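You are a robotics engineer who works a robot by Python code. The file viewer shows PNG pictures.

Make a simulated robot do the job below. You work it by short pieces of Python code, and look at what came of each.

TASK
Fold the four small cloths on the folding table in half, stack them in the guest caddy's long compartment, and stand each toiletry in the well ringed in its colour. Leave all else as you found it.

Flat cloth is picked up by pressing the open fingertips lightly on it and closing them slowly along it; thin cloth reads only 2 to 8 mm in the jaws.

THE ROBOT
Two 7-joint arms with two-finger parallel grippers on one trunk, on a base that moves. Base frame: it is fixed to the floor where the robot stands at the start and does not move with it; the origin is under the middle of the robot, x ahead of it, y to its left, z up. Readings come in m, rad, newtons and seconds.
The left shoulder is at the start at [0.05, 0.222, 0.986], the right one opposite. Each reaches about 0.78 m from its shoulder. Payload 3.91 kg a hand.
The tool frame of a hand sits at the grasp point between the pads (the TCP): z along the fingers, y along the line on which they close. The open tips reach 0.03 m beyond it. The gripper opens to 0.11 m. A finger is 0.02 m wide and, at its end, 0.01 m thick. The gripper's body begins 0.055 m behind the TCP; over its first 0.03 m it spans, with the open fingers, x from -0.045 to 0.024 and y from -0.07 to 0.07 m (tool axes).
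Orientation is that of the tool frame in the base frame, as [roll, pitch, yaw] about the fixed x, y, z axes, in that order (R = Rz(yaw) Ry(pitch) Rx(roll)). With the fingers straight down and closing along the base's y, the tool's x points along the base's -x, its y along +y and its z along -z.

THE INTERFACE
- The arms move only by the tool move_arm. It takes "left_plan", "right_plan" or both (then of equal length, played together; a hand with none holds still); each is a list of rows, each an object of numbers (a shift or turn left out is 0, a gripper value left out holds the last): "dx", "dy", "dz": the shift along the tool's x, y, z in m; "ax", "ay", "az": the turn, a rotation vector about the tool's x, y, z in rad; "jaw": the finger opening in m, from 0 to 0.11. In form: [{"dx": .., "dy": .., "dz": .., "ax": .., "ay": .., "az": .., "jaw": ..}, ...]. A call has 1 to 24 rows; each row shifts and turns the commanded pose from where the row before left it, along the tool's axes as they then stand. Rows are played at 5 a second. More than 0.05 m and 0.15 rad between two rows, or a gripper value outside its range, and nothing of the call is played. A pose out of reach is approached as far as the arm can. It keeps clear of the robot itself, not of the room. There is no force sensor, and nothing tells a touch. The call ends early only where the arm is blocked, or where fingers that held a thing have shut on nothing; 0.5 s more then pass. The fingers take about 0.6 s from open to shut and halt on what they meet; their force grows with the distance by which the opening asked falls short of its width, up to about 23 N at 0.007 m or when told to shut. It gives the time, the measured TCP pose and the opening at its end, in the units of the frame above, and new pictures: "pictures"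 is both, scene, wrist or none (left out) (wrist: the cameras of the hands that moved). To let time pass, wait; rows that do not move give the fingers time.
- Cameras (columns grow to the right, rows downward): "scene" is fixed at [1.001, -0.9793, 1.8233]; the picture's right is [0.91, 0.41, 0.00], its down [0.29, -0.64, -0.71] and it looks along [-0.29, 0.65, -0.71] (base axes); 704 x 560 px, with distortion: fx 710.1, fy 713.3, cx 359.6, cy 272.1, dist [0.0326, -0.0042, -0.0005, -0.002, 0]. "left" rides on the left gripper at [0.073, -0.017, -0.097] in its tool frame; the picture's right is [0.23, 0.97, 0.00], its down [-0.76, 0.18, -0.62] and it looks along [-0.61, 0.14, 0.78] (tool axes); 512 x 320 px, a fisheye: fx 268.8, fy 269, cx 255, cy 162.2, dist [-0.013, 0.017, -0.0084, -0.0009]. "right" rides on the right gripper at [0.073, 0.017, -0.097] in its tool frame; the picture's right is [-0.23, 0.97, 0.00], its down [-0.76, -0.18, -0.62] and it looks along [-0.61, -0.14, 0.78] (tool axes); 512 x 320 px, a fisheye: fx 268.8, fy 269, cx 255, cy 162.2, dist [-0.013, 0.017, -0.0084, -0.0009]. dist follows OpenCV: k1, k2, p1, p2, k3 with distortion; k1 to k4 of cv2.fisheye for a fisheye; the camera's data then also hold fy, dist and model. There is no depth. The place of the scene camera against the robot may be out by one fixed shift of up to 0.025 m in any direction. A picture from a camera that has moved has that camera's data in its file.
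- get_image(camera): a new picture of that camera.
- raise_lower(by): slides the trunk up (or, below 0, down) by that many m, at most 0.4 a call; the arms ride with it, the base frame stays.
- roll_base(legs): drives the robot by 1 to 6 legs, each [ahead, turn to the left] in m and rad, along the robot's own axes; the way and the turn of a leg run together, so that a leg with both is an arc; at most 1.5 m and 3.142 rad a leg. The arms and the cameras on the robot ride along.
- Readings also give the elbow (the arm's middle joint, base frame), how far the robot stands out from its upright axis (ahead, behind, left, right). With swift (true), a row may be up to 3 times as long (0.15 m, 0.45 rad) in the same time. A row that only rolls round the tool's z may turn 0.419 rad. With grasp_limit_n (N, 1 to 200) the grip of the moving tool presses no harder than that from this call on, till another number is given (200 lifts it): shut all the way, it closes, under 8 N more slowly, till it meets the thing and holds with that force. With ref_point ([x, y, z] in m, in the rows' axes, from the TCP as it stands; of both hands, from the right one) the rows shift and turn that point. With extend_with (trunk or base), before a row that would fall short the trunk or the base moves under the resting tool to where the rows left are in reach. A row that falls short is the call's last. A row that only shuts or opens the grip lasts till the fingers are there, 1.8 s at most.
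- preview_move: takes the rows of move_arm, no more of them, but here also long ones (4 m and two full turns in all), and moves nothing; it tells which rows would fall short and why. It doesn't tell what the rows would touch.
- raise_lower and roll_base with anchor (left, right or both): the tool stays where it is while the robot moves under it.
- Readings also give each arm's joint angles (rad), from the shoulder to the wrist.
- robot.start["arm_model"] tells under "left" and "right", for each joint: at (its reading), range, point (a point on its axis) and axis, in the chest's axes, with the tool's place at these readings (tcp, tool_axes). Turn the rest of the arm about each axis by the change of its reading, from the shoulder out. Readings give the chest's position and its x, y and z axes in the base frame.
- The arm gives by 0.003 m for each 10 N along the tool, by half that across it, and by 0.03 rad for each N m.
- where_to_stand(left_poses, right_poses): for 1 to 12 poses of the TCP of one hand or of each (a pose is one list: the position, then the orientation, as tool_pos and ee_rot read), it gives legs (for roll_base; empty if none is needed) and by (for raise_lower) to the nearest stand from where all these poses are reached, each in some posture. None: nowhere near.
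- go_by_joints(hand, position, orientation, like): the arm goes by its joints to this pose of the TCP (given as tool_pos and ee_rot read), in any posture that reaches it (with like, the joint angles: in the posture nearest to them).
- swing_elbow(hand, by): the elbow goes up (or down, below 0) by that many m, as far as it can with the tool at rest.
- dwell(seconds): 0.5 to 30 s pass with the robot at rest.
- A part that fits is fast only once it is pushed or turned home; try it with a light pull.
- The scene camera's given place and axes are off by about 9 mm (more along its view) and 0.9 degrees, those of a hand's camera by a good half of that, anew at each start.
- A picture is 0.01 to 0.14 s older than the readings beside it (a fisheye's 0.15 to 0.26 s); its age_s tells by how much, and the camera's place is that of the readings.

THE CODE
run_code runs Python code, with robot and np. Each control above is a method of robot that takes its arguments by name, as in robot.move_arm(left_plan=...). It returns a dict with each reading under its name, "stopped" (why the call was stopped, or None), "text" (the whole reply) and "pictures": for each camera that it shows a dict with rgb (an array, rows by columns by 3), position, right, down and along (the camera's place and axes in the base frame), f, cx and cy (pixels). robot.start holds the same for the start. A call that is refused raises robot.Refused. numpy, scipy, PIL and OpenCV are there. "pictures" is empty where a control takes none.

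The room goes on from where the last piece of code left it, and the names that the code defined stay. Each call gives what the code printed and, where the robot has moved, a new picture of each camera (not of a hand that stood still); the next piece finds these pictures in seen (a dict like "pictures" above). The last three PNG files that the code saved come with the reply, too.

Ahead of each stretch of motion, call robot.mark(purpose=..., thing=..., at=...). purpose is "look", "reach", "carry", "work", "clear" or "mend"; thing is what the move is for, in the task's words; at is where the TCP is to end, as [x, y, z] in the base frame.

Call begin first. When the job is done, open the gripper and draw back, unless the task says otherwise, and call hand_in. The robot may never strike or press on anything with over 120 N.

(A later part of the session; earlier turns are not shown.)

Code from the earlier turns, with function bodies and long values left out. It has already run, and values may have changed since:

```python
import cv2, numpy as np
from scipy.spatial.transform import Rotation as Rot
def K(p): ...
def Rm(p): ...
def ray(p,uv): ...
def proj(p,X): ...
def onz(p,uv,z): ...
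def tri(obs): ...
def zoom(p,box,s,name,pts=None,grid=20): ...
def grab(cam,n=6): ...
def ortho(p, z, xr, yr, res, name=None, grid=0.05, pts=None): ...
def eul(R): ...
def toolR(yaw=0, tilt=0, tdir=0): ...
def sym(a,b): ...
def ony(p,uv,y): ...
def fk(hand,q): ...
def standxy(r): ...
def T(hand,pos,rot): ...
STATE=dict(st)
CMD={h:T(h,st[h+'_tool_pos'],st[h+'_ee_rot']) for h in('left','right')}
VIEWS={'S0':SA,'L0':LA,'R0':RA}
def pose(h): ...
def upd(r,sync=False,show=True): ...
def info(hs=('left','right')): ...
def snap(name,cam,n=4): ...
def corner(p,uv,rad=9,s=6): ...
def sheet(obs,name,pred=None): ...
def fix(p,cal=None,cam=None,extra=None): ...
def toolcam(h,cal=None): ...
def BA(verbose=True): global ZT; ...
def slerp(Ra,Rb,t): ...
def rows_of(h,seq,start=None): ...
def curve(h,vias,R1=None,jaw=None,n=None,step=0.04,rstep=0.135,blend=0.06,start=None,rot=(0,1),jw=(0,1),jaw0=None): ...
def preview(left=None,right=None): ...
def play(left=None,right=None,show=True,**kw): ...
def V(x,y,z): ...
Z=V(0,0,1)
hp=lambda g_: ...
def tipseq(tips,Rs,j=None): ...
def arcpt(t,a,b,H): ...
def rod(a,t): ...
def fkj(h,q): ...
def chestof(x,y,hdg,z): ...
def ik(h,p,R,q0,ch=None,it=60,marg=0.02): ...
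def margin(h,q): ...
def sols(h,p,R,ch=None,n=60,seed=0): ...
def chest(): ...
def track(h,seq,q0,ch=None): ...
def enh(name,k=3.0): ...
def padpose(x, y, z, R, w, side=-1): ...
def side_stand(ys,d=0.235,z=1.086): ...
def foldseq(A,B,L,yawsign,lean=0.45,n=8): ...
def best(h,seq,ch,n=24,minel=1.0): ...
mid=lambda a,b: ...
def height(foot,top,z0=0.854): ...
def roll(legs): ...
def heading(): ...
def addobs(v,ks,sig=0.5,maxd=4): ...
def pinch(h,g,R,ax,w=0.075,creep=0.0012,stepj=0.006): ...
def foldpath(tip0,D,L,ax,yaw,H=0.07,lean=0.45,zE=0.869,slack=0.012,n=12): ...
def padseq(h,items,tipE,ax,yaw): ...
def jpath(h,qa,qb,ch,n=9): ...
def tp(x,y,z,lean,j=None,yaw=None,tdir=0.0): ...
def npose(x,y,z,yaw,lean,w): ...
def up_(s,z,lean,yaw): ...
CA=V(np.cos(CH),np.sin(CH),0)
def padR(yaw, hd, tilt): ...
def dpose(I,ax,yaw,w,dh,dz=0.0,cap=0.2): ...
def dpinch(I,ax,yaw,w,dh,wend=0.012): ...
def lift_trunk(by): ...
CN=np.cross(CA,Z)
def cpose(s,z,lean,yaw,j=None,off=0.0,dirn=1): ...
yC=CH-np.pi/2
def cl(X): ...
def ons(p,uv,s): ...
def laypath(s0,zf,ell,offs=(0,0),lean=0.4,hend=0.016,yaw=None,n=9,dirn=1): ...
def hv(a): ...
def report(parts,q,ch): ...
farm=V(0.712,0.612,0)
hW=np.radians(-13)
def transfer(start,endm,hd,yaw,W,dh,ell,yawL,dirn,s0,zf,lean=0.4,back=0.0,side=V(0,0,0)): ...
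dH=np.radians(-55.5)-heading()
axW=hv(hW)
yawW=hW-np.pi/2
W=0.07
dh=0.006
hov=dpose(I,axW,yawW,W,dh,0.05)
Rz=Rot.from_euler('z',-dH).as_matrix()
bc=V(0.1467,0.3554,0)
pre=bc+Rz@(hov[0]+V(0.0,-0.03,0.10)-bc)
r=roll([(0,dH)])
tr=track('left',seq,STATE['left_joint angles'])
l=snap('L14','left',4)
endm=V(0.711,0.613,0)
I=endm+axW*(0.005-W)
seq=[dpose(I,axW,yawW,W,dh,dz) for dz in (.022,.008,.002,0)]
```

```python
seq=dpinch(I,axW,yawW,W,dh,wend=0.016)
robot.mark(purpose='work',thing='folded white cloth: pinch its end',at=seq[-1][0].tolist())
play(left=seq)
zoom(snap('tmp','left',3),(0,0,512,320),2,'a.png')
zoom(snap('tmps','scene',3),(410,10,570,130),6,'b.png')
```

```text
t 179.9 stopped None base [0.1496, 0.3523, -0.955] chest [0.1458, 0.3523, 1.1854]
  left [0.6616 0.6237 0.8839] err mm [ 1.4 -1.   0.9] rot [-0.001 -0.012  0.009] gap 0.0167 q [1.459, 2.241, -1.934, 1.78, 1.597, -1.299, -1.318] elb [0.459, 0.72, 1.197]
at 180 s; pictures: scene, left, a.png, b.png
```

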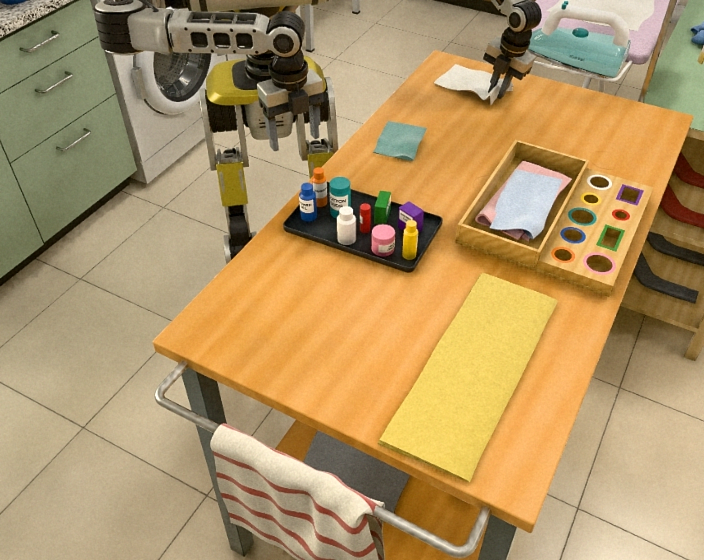

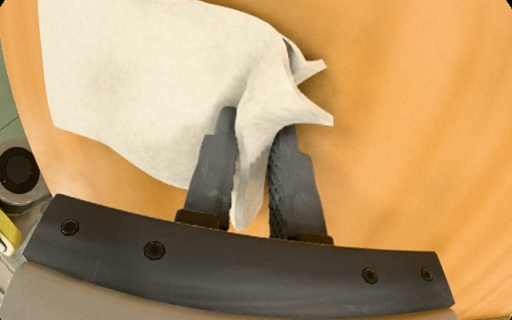

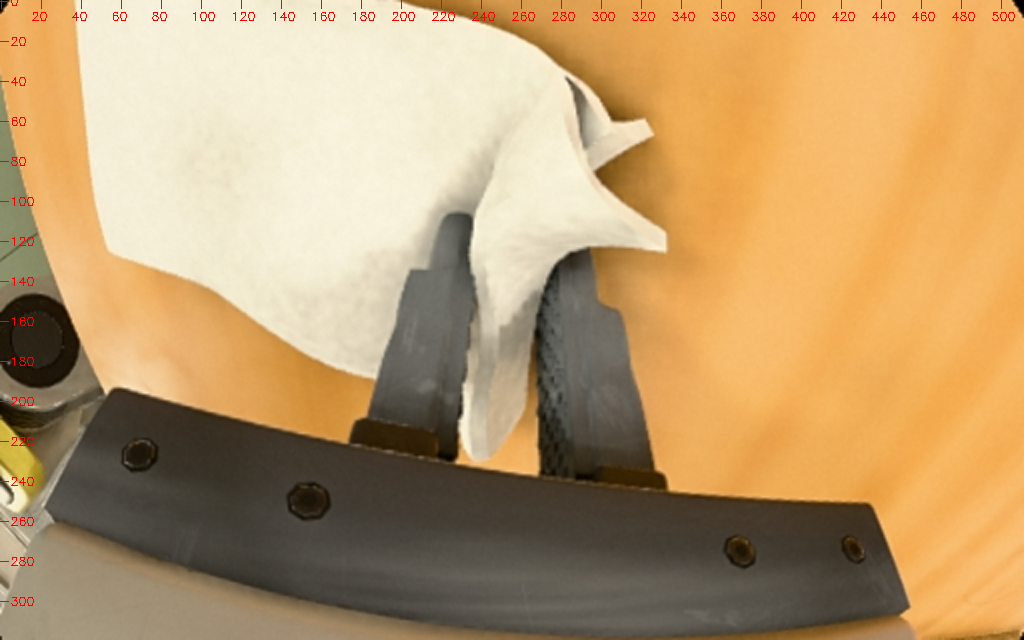

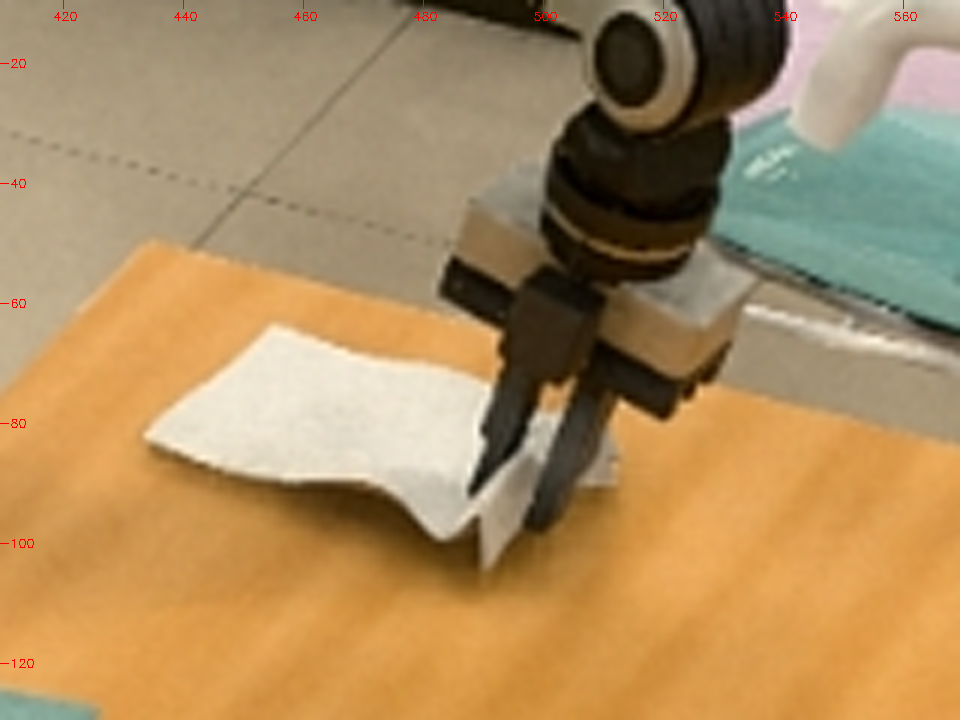

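```python
p0=CMD['left'][0]
lift=curve('left',[p0+V(-0.004,0.001,0.06),V(0.672,0.612,1.0),V(0.690,0.592,1.055)],toolR(yawW),None,step=0.026)
tr=track('left',lift,STATE['left_joint angles']);print(len(lift),max(t[1] for t in tr),np.array([t[0] for t in tr]).max(0).round(2))
robot.mark(purpose='carry',thing='folded white cloth',at=cpose(0.045,0.89,0.3,yC,dirn=-1)[0].tolist())
play(left=lift)
zoom(snap('tmp','left',2),(0,0,512,320),2,'a.png')
zoom(snap('tmps','scene',3),(420,0,580,130),6,'b.png')
```

```text
8 4.160363049970864e-06 [ 1.44  2.37 -1.33  1.92  1.73 -1.33 -1.25]
t 182.1 stopped None base [0.1496, 0.3523, -0.955] chest [0.1462, 0.3527, 1.1858]
  left [0.6895 0.5918 1.0542] err mm [-0.5 -0.2 -0.8] rot [ 0.004 -0.005  0.012] gap 0.016 q [1.382, 2.342, -1.333, 1.916, 1.723, -1.62, -1.234] elb [0.433, 0.725, 1.227]
at 183 s; pictures: scene, left, a.png, b.png
```

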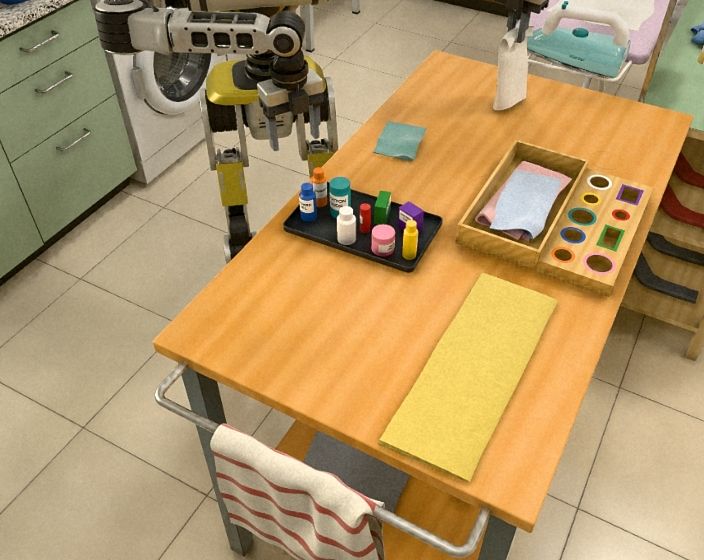

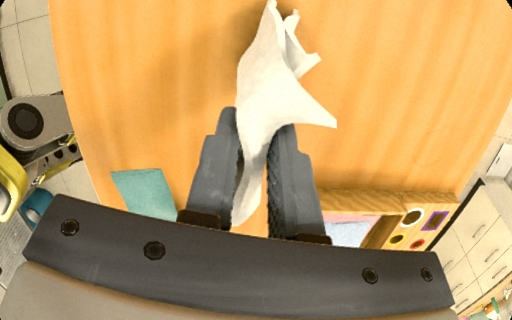

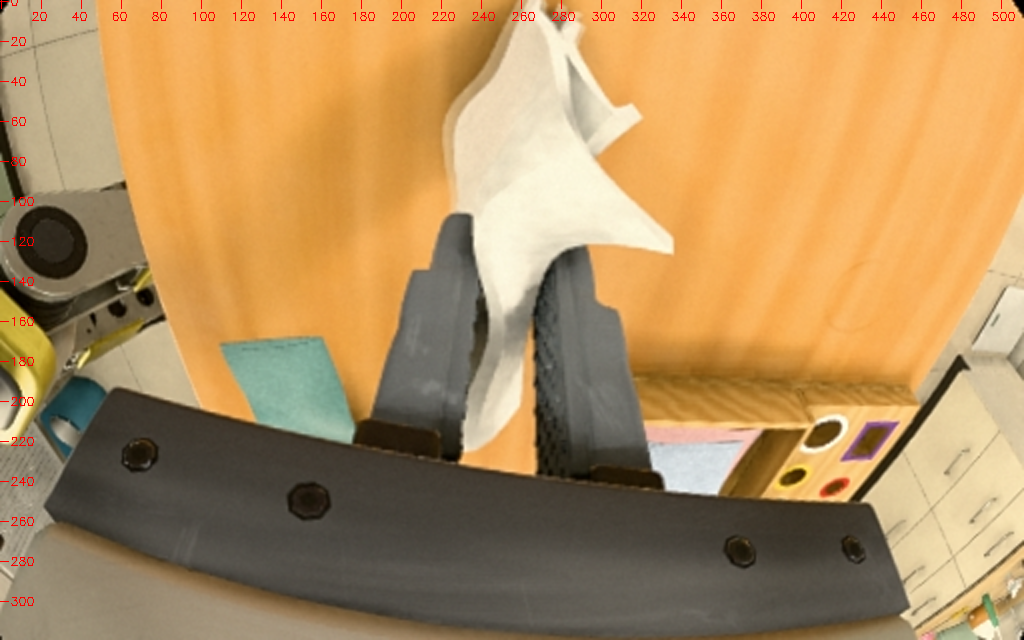

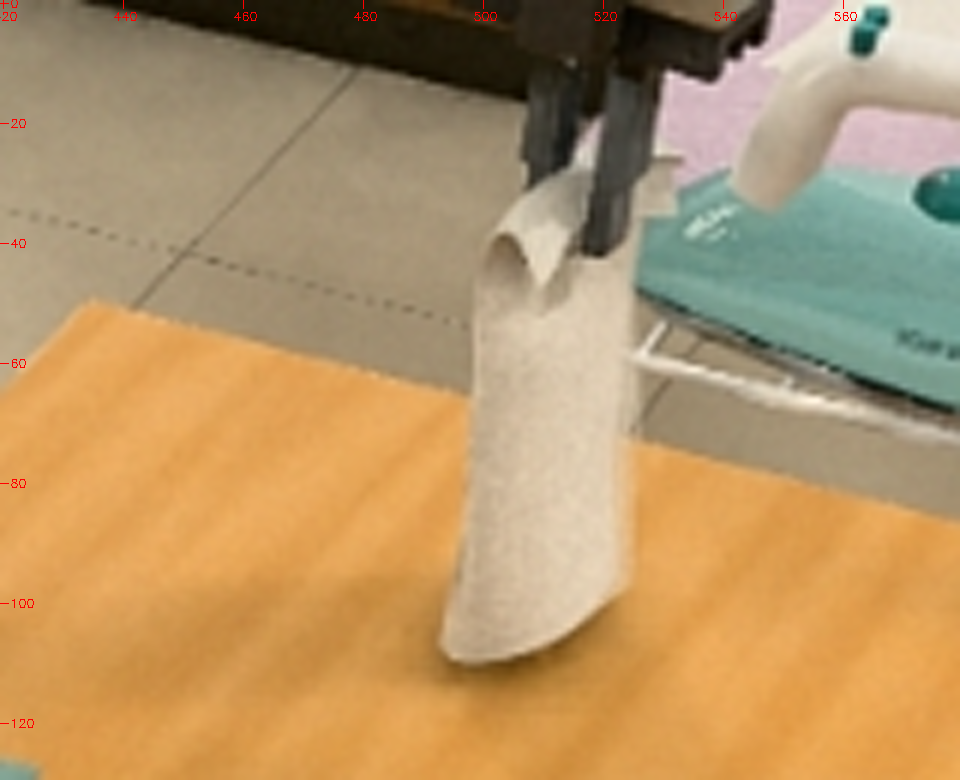

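```python
c1=cpose(-0.135,1.078,0,yC,dirn=-1)[0];c2=cpose(-0.118,1.056,0,yC,dirn=-1)[0]
go=curve('left',[V(0.735,0.55,1.108),V(0.83,0.43,1.108),c1,c2],toolR(yC),None,step=0.03,rot=(0.03,0.85),blend=0.05)
tr=track('left',go,STATE['left_joint angles']);print(len(go),max(t[1] for t in tr),np.array([t[0] for t in tr]).min(0).round(2),[g[0].round(3).tolist() for g in go[-5:]])
play(left=go+[go[-1]]*2)
zoom(snap('tmp','left',1),(0,0,512,320),2,'a.png')
zoom(snap('tmps','scene',2),(460,60,640,260),4,'b.png')
```

```text
16 4.855519374144761e-05 [ 1.12  1.26 -1.28  1.15  1.33 -1.99 -1.16] [[0.838, 0.4, 1.108], [0.844, 0.379, 1.108], [0.848, 0.36, 1.105], [0.851, 0.343, 1.099], [0.85, 0.333, 1.086]]
t 188.3 stopped None base [0.1496, 0.3524, -0.955] chest [0.1461, 0.3527, 1.185]
  left [0.8523 0.3336 1.0848] err mm [ 2.   1.  -1.2] rot [ 0.003 -0.007  0.01 ] gap 0.011 q [1.311, 1.236, -0.843, 1.147, 1.269, -1.963, 0.709] elb [0.647, 0.507, 1.169]
at 189 s; pictures: scene, left, a.png, b.png
```

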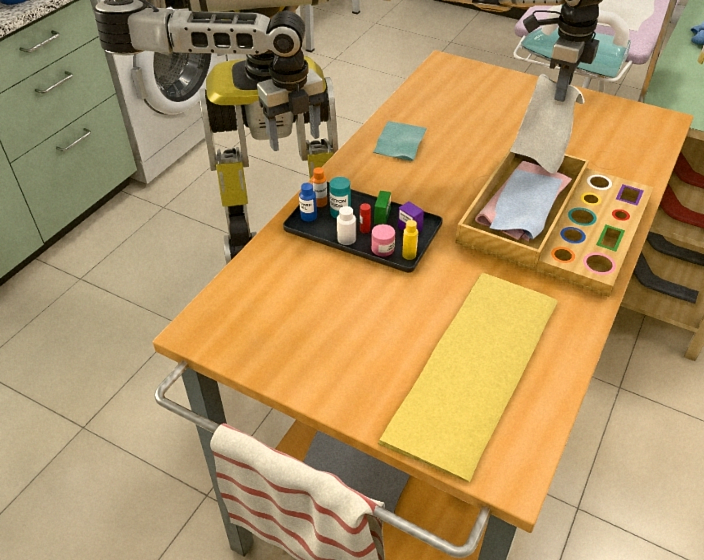

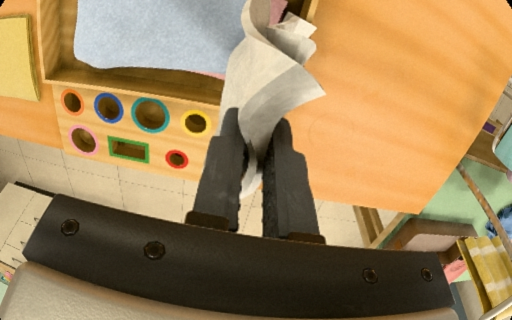

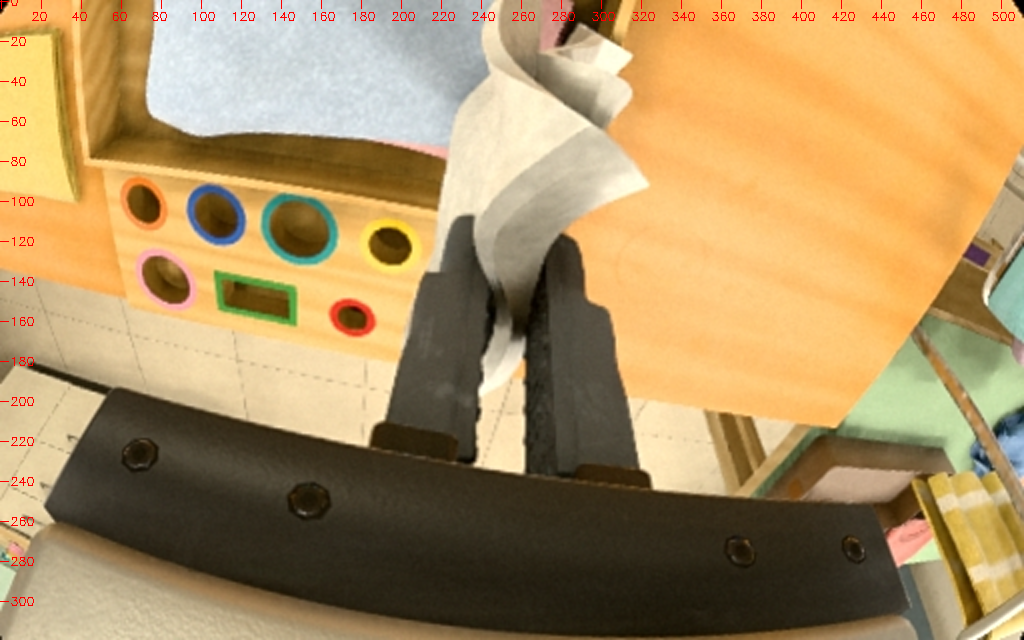

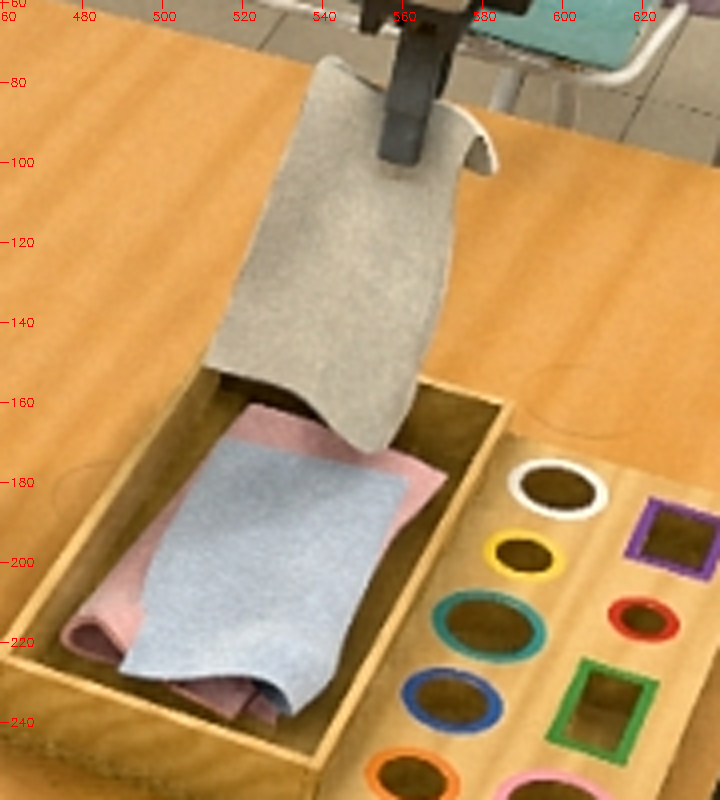

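```python
sf=fix(snap('tmps','scene',2));lf=fix(snap('L15','left',2))
for s_ in(0.09,0.105,0.12,0.135): print(s_,cl(ons(sf,[(511,151),(535,159),(552,172),(562,160),(541,74),(574,90),(583,102),(573,120)],s_)))
for z_ in(0.89,0.91): print(z_,cl(onz(lf,[(217,115),(222,75),(232,50),(245,38)],z_)))
zoom(VIEWS['tmps'],(490,60,600,190),7,'b.png')
zoom(VIEWS['L15'],(180,0,350,200),4,'a.png')
info(('left',))
```

```text
0.09 [[0.09, -0.069, 0.917], [0.09, -0.015, 0.915], [0.09, 0.027, 0.896], [0.09, 0.041, 0.932], [0.09, -0.039, 1.108], [0.09, 0.031, 1.093], [0.09, 0.053, 1.073], [0.09, 0.043, 1.029]]
0.105 [[0.105, -0.073, 0.906], [0.105, -0.018, 0.904], [0.105, 0.024, 0.885], [0.105, 0.038, 0.921], [0.105, -0.042, 1.099], [0.105, 0.028, 1.084], [0.105, 0.05, 1.064], [0.105, 0.04, 1.02]]
0.12 [[0.12, -0.077, 0.895], [0.12, -0.021, 0.894], [0.12, 0.021, 0.874], [0.12, 0.036, 0.911], [0.12, -0.046, 1.091], [0.12, 0.025, 1.075], [0.12, 0.048, 1.055], [0.12, 0.038, 1.011]]
0.135 [[0.135, -0.081, 0.885], [0.135, -0.024, 0.883], [0.135, 0.018, 0.863], [0.135, 0.033, 0.9], [0.135, -0.049, 1.083], [0.135, 0.023, 1.067], [0.135, 0.046, 1.046], [0.135, 0.035, 1.001]]
0.89 [[0.092, 0.096, 0.89], [0.089, 0.043, 0.89], [0.094, 0.011, 0.89], [0.104, -0.005, 0.89]]
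0.91 [[0.093, 0.084, 0.91], [0.09, 0.035, 0.91], [0.095, 0.006, 0.91], [0.104, -0.01, 0.91]]
t 188.3 stopped None base [0.1496, 0.3524, -0.955] chest [0.1461, 0.3527, 1.185]
  left [0.8523 0.3336 1.0848] err mm [ 2.   1.  -1.2] rot [ 0.003 -0.007  0.01 ] gap 0.011 q [1.311, 1.236, -0.843, 1.147, 1.269, -1.963, 0.709] elb [0.647, 0.507, 1.169]
at 190 s; pictures: b.png, a.png
```

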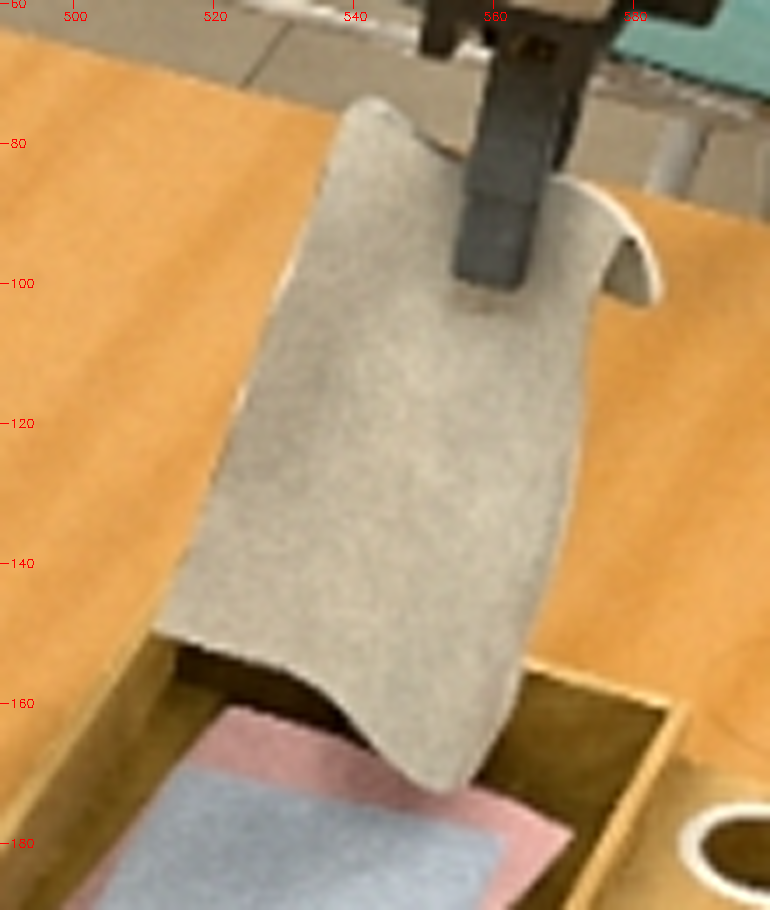

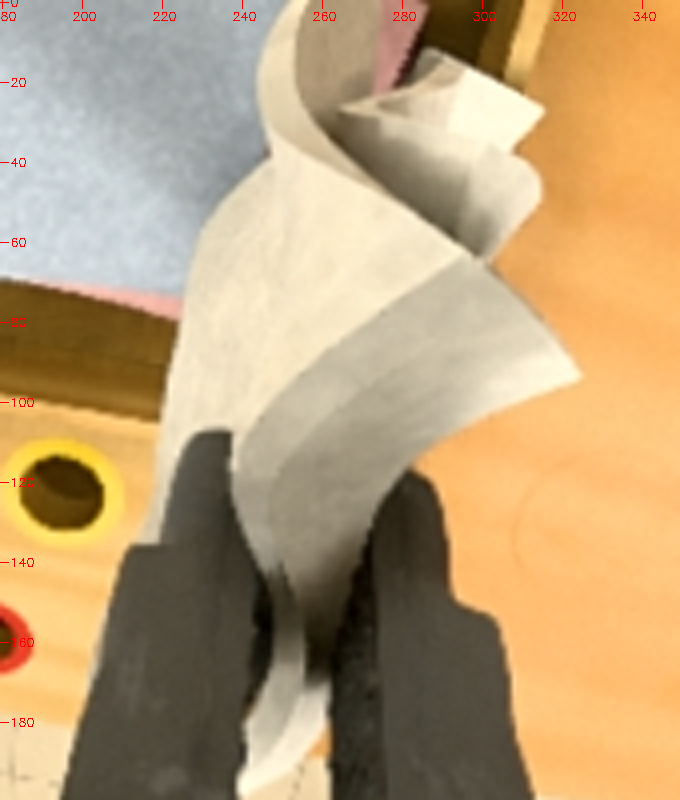

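```python
hN=np.arctan2(CN[1],CN[0])
def tiltp(ps,th,hd=hN):
    p,R,j=ps;t=p+R[:,2]*0.03;R2=Rot.from_rotvec(V(np.sin(hd),-np.cos(hd),0)*th).as_matrix()@R
    return (t-R2[:,2]*0.03,R2,j)
TH=0.17
pre=[tiltp(cpose(s,z,0,yC,None,off=o,dirn=-1),th) for s,z,o,th in [(-0.121,1.054,0.001,0.055),(-0.126,1.051,0.002,0.115),(-0.131,1.048,0.002,TH)]]
LAYW=[(-0.131,0.170,0.0),(-0.112,0.158,0.03),(-0.088,0.146,0.06),(-0.064,0.130,0.10),(-0.040,0.109,0.15),(-0.016,0.086,0.21),(0.008,0.063,0.26),(0.030,0.043,0.31),(0.046,0.030,0.34),(0.055,0.023,0.36)]
lay=[tiltp(cpose(s,0.867+h,ln,yC,None,off=0.002,dirn=-1),TH) for s,h,ln in LAYW]
e=cpose(0.055,0.89,0.36,yC,None,off=0.002,dirn=-1);tipE=e[0]+e[1][:,2]*0.03
rel=[tiltp(x,TH) for x in padseq('left',[(-.008,.89,.27,.028),(-.011,.89,.16,.05),(-.013,.89,.06,.072),(-.014,.89,0,.085)],tipE,CA,yC)]
tr=track('left',pre+lay+rel,STATE['left_joint angles']);print(max(t[1] for t in tr),np.array([t[0] for t in tr]).min(0).round(2))
for l in rel: print(cl(l[0]+l[1][:,2]*0.03-l[1][:,1]*l[2]/2),l[2])
play(left=pre+[pre[-1]])
zoom(snap('tmps','scene',2),(460,60,640,260),4,'b.png')
```

```text
8.444622729407504e-05 [ 1.15  0.54 -1.14  0.57  0.85 -1.92  0.73]
[[-0.074, 0.003, 0.883]] 0.028
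[[-0.093, 0.003, 0.882]] 0.05
[[-0.114, 0.002, 0.886]] 0.072
[[-0.126, 0.002, 0.89]] 0.085
t 191.0 stopped None base [0.1496, 0.3523, -0.955] chest [0.1462, 0.3526, 1.1849]
  left [0.8507 0.3471 1.0768] err mm [ 2.5  1.3 -0.8] rot [ 0.006 -0.003  0.01 ] gap 0.011 q [1.189, 1.388, -0.836, 1.381, 1.295, -1.794, 0.796] elb [0.633, 0.55, 1.172]
at 191 s; pictures: scene, left, b.png
```

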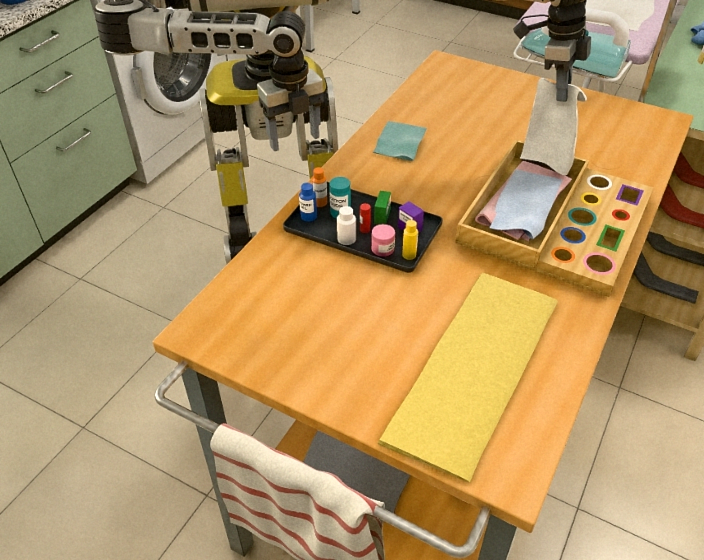

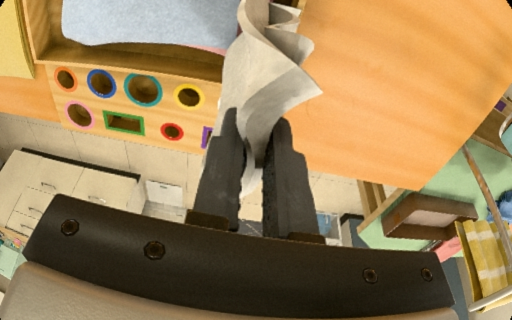

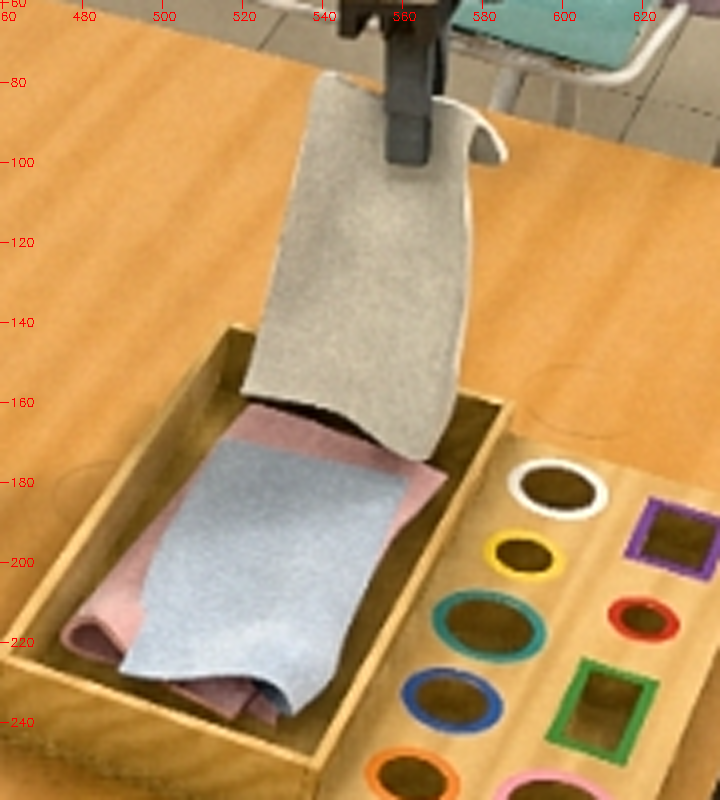

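```python
robot.mark(purpose='carry',thing='folded white cloth onto the stack',at=lay[-1][0].tolist())
play(left=lay)
zoom(snap('tmp','left',2),(0,0,512,320),2,'a.png')
zoom(snap('tmps','scene',3),(440,110,620,270),5,'b.png')
```

```text
t 193.4 stopped None base [0.1496, 0.3524, -0.955] chest [0.146, 0.3527, 1.185]
  left [0.8379 0.1516 0.9176] err mm [ 4.8  1.8 -0.1] rot [ 0.004 -0.006  0.01 ] gap 0.011 q [1.286, 0.515, -1.112, 0.518, 0.808, -1.672, 0.873] elb [0.613, 0.303, 1.118]
at 193 s; pictures: scene, left, a.png, b.png
```

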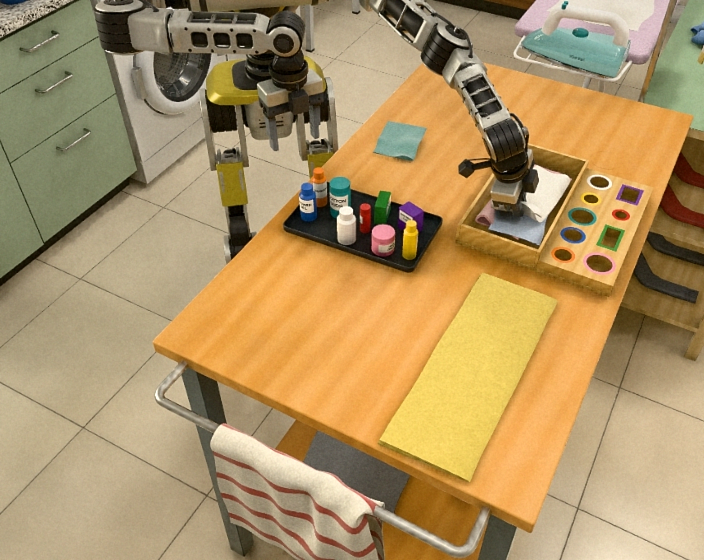

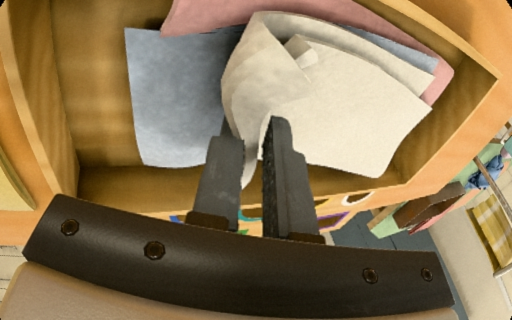

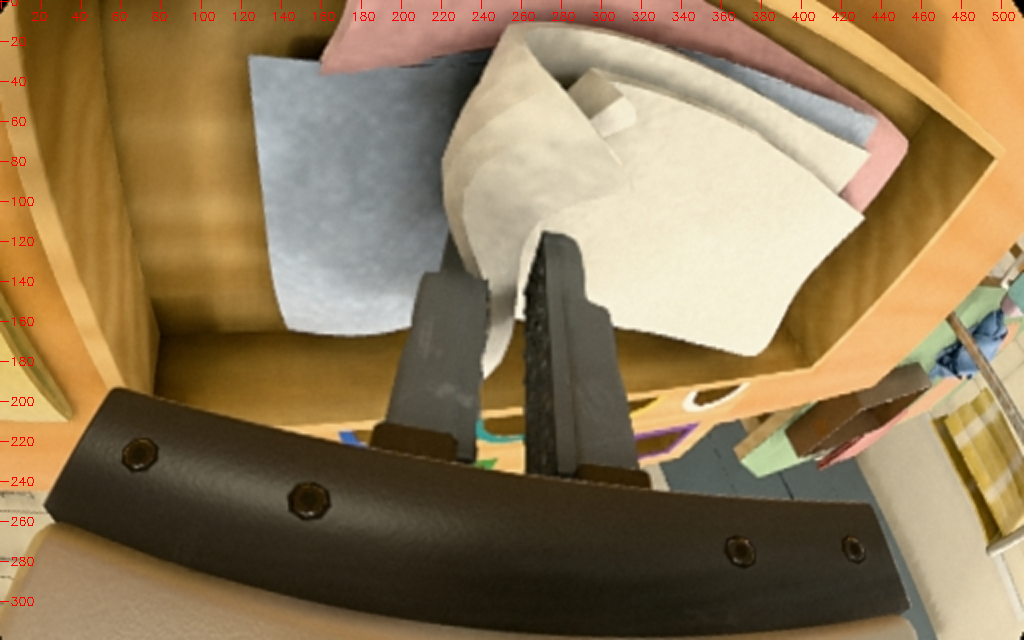

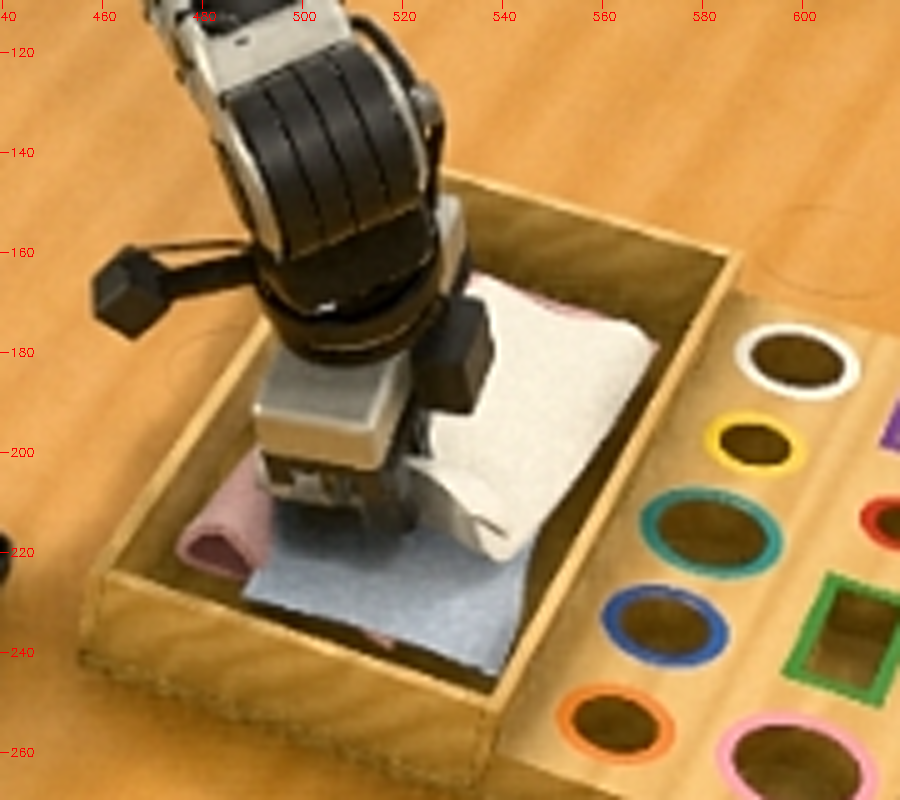

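```python
robot.mark(purpose='clear',thing='white cloth',at=rel[-1][0].tolist())
play(left=rel+[rel[-1]])
zoom(snap('L16','left',2),(0,0,512,320),2,'a.png')
zoom(snap('tmps','scene',3),(440,110,620,270),5,'b.png')
```

```text
t 194.6 stopped None base [0.1496, 0.3523, -0.955] chest [0.1461, 0.3526, 1.1859]
  left [0.8366 0.1333 0.9186] err mm [ 5.2  1.3 -1. ] rot [ 0.001 -0.006  0.009] gap 0.0847 q [1.162, 0.735, -0.983, 0.885, 1.004, -1.503, 0.942] elb [0.635, 0.37, 1.104]
at 195 s; pictures: scene, left, a.png, b.png
```

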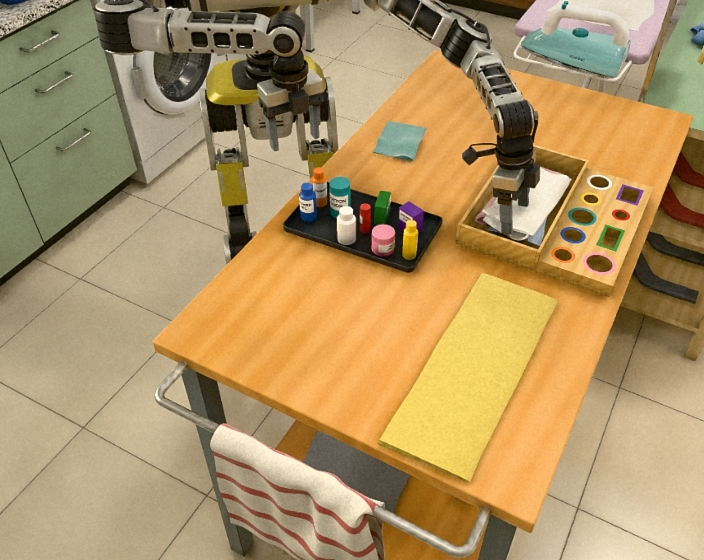

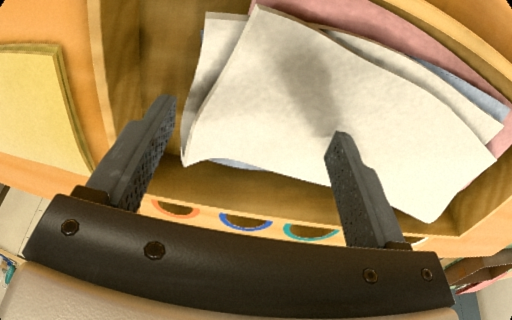

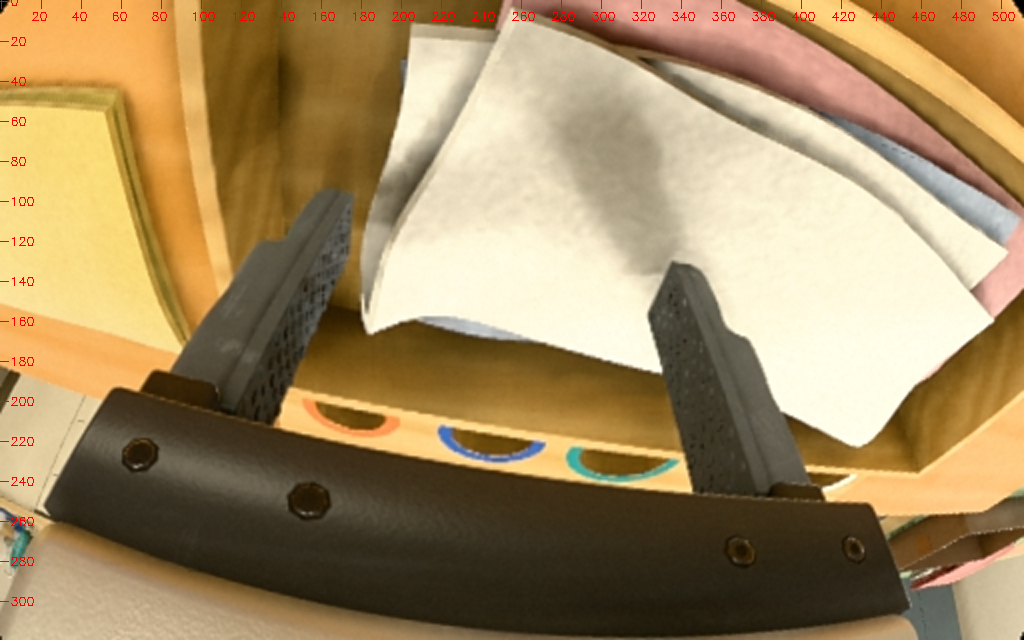

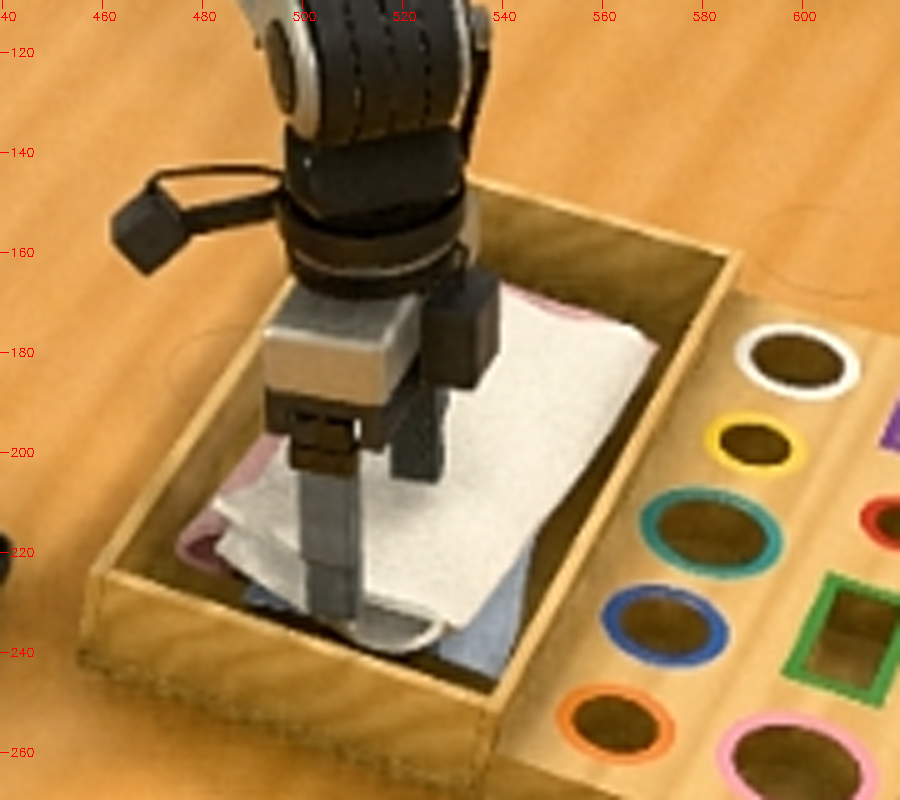

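```python
sf=fix(snap('tmps','scene',4));lf=fix(snap('L16','left',3))
for nm,a,b in [('top near -y',(482.5,210),(256,7)),('low near -y',(483,219),(205,18)),('crease -y',(530,235),(184,166)),('crease +y',(568,177),(429,222))]:
    X,e=tri([(sf,a),(lf,b)]);print(nm,cl(X),np.round(e,4))
print(cl(onz(lf,[(496,160),(502,127)],0.876)))
zoom(VIEWS['L16'],(0,0,512,320),2,'a.png')
zoom(VIEWS['tmps'],(465,150,585,255),8,'b.png')
```

```text
top near -y [[-0.096, -0.056, 0.894]] [0.0004 0.0004]
low near -y [[-0.116, -0.046, 0.889]] [0.0008 0.0008]
crease -y [[-0.118, 0.051, 0.89]] [0.0004 0.0004]
crease +y [[0.091, 0.061, 0.895]] [0.0004 0.0004]
[[0.124, -0.013, 0.876], [0.095, -0.042, 0.876]]
at 195 s; pictures: a.png, b.png
```

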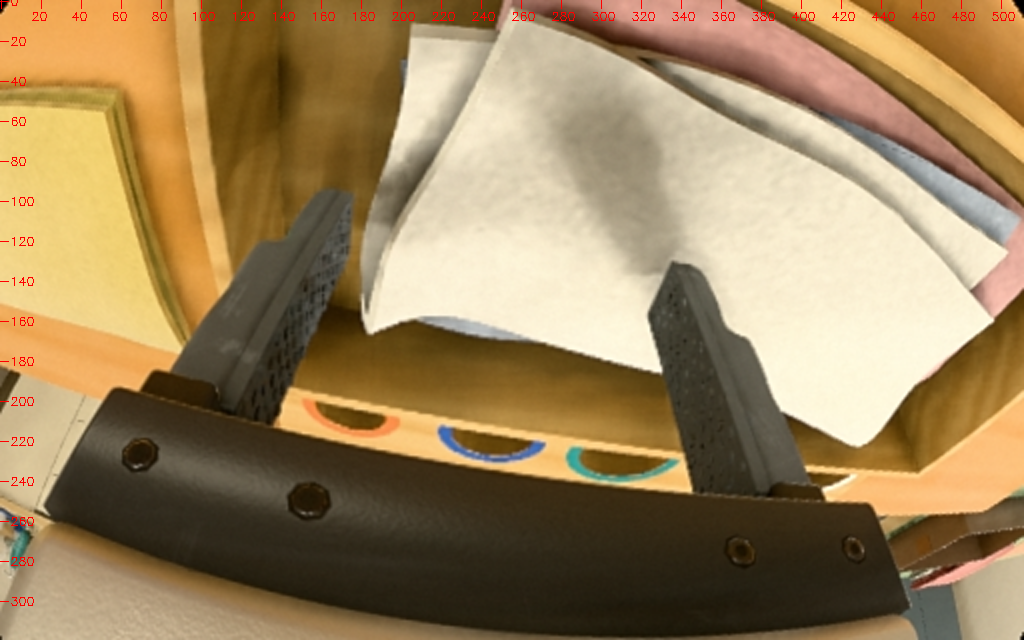

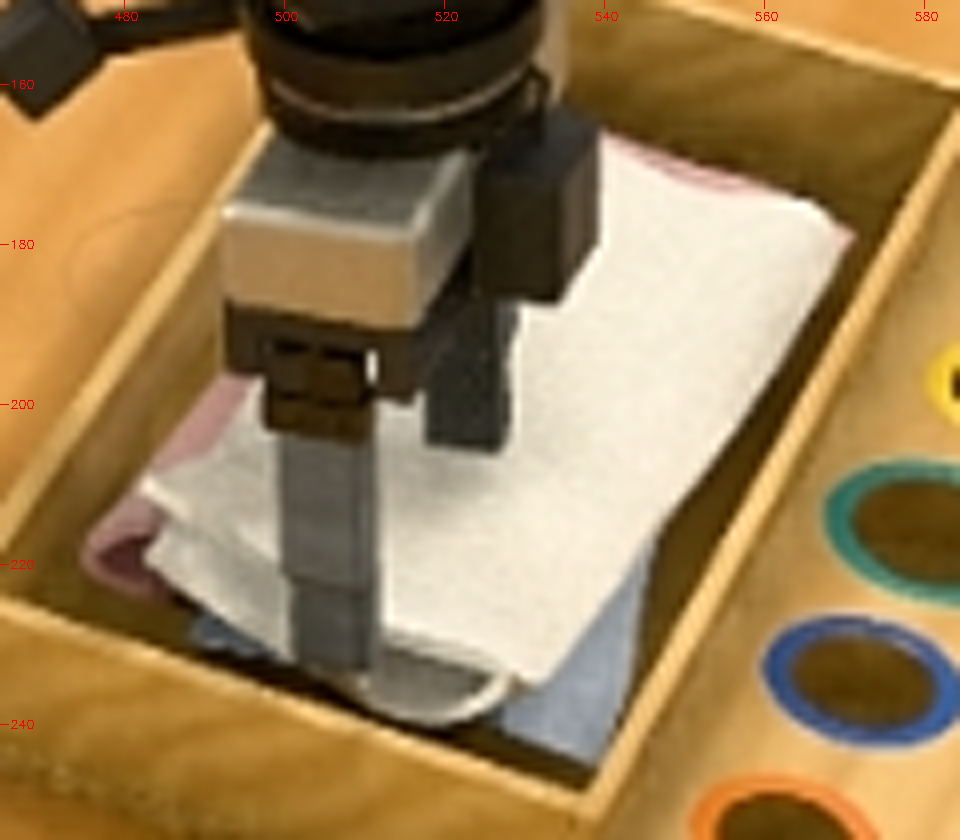

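```python
p0=CMD['left'][0]
seq=curve('left',[p0+V(0,0.004,0.06),V(0.80,0.20,1.0)],toolR(yC,0.15,0),0.07,step=0.035)
robot.mark(purpose='clear',thing='white cloth',at=seq[-1][0].tolist())
play(left=seq+[seq[-1]])
sf=fix(snap('S10','scene',6));lf=fix(snap('L17','left',3))
ortho(sf,0.885,(0.72,0.96),(0.02,0.42),0.0004,'a.png',grid=0.02)
ortho(lf,0.885,(0.72,0.96),(0.02,0.42),0.0004,'b.png',grid=0.02)
```

```text
t 196.3 stopped None base [0.1496, 0.3523, -0.955] chest [0.1461, 0.3527, 1.1859]
  left [0.8039 0.2014 0.9991] err mm [ 3.9  1.4 -0.9] rot [ 0.    -0.007  0.008] gap 0.0699 q [1.119, 1.023, -0.873, 1.358, 1.126, -1.749, 1.073] elb [0.648, 0.453, 1.124]
at 196 s; pictures: scene, left, a.png, b.png
```

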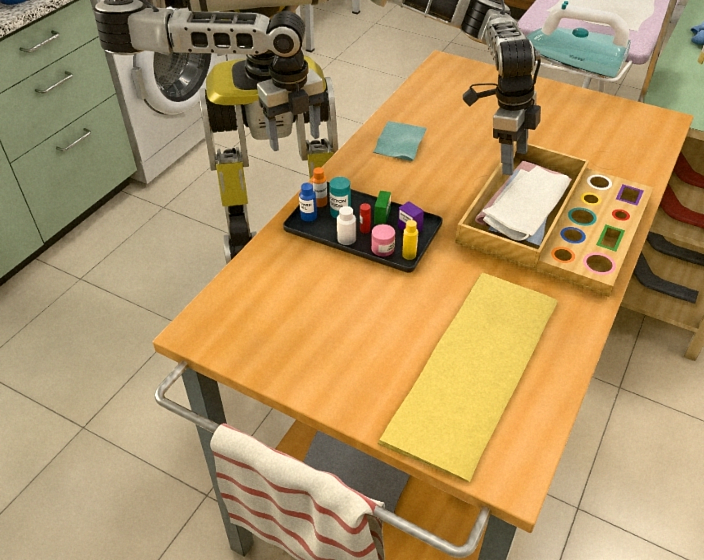

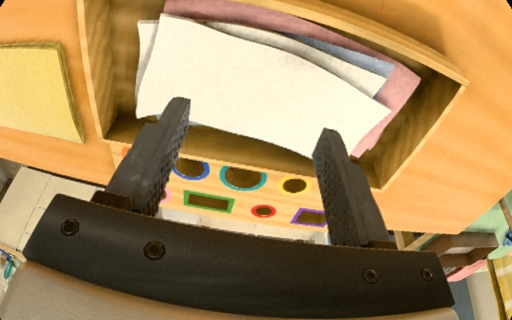

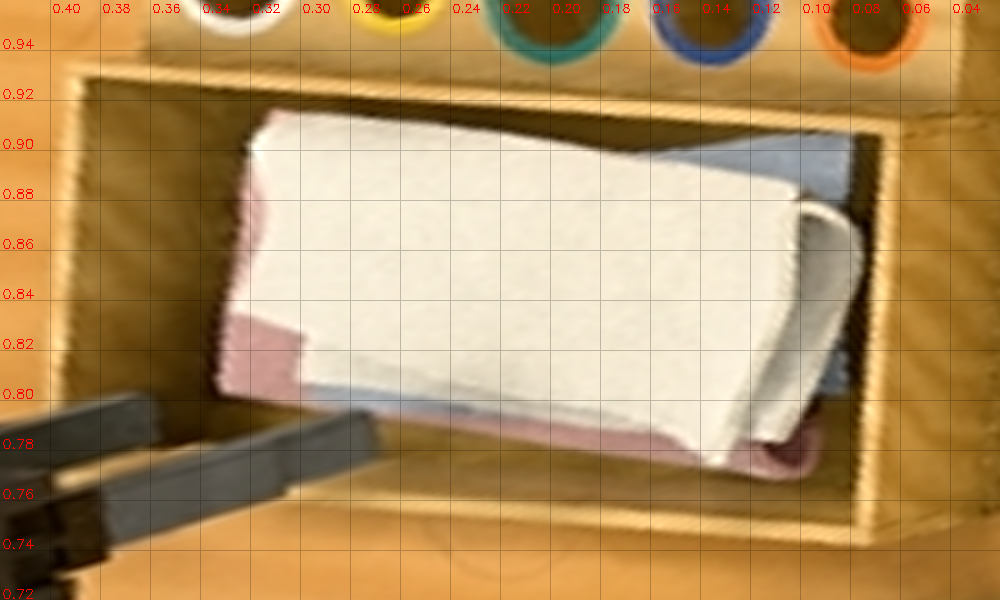

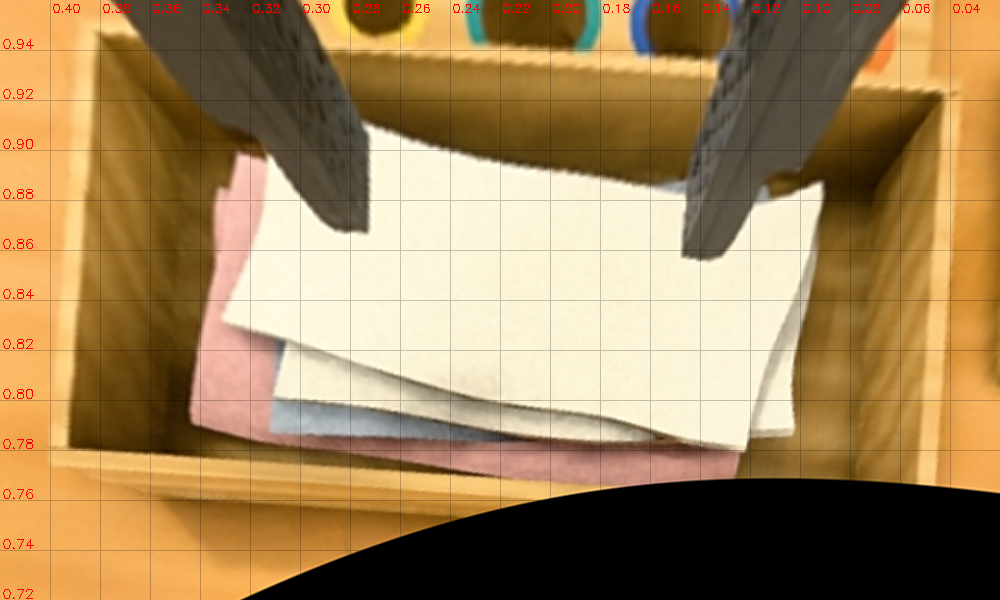

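```python
Pm=V(0.852,0.262,0);yaw0=np.radians(-12)
def tp(P,z,yaw,j=0.07): return (V(P[0],P[1],z+0.03),toolR(yaw),j)
e=tp(Pm,0.893,yaw0)
seq=curve('left',[e[0]+Z*0.025,e[0]],e[1],0.07,step=0.035)+[tp(Pm,0.884,yaw0),tp(Pm,0.8795,yaw0)]
robot.mark(purpose='mend',thing='white cloth: square its top layer',at=seq[-1][0].tolist())
play(left=seq+[seq[-1]])
zoom(snap('tmp','left',2),(0,0,512,320),2,'a.png')
```

```text
t 197.7 stopped None base [0.1496, 0.3523, -0.955] chest [0.146, 0.3526, 1.1859]
  left [0.8558 0.2636 0.9094] err mm [ 3.8  1.6 -0.1] rot [ 0.004 -0.008  0.007] gap 0.0695 q [0.997, 1.019, -0.862, 0.981, 1.21, -1.573, 0.611] elb [0.643, 0.459, 1.105]
at 198 s; pictures: scene, left, a.png
```

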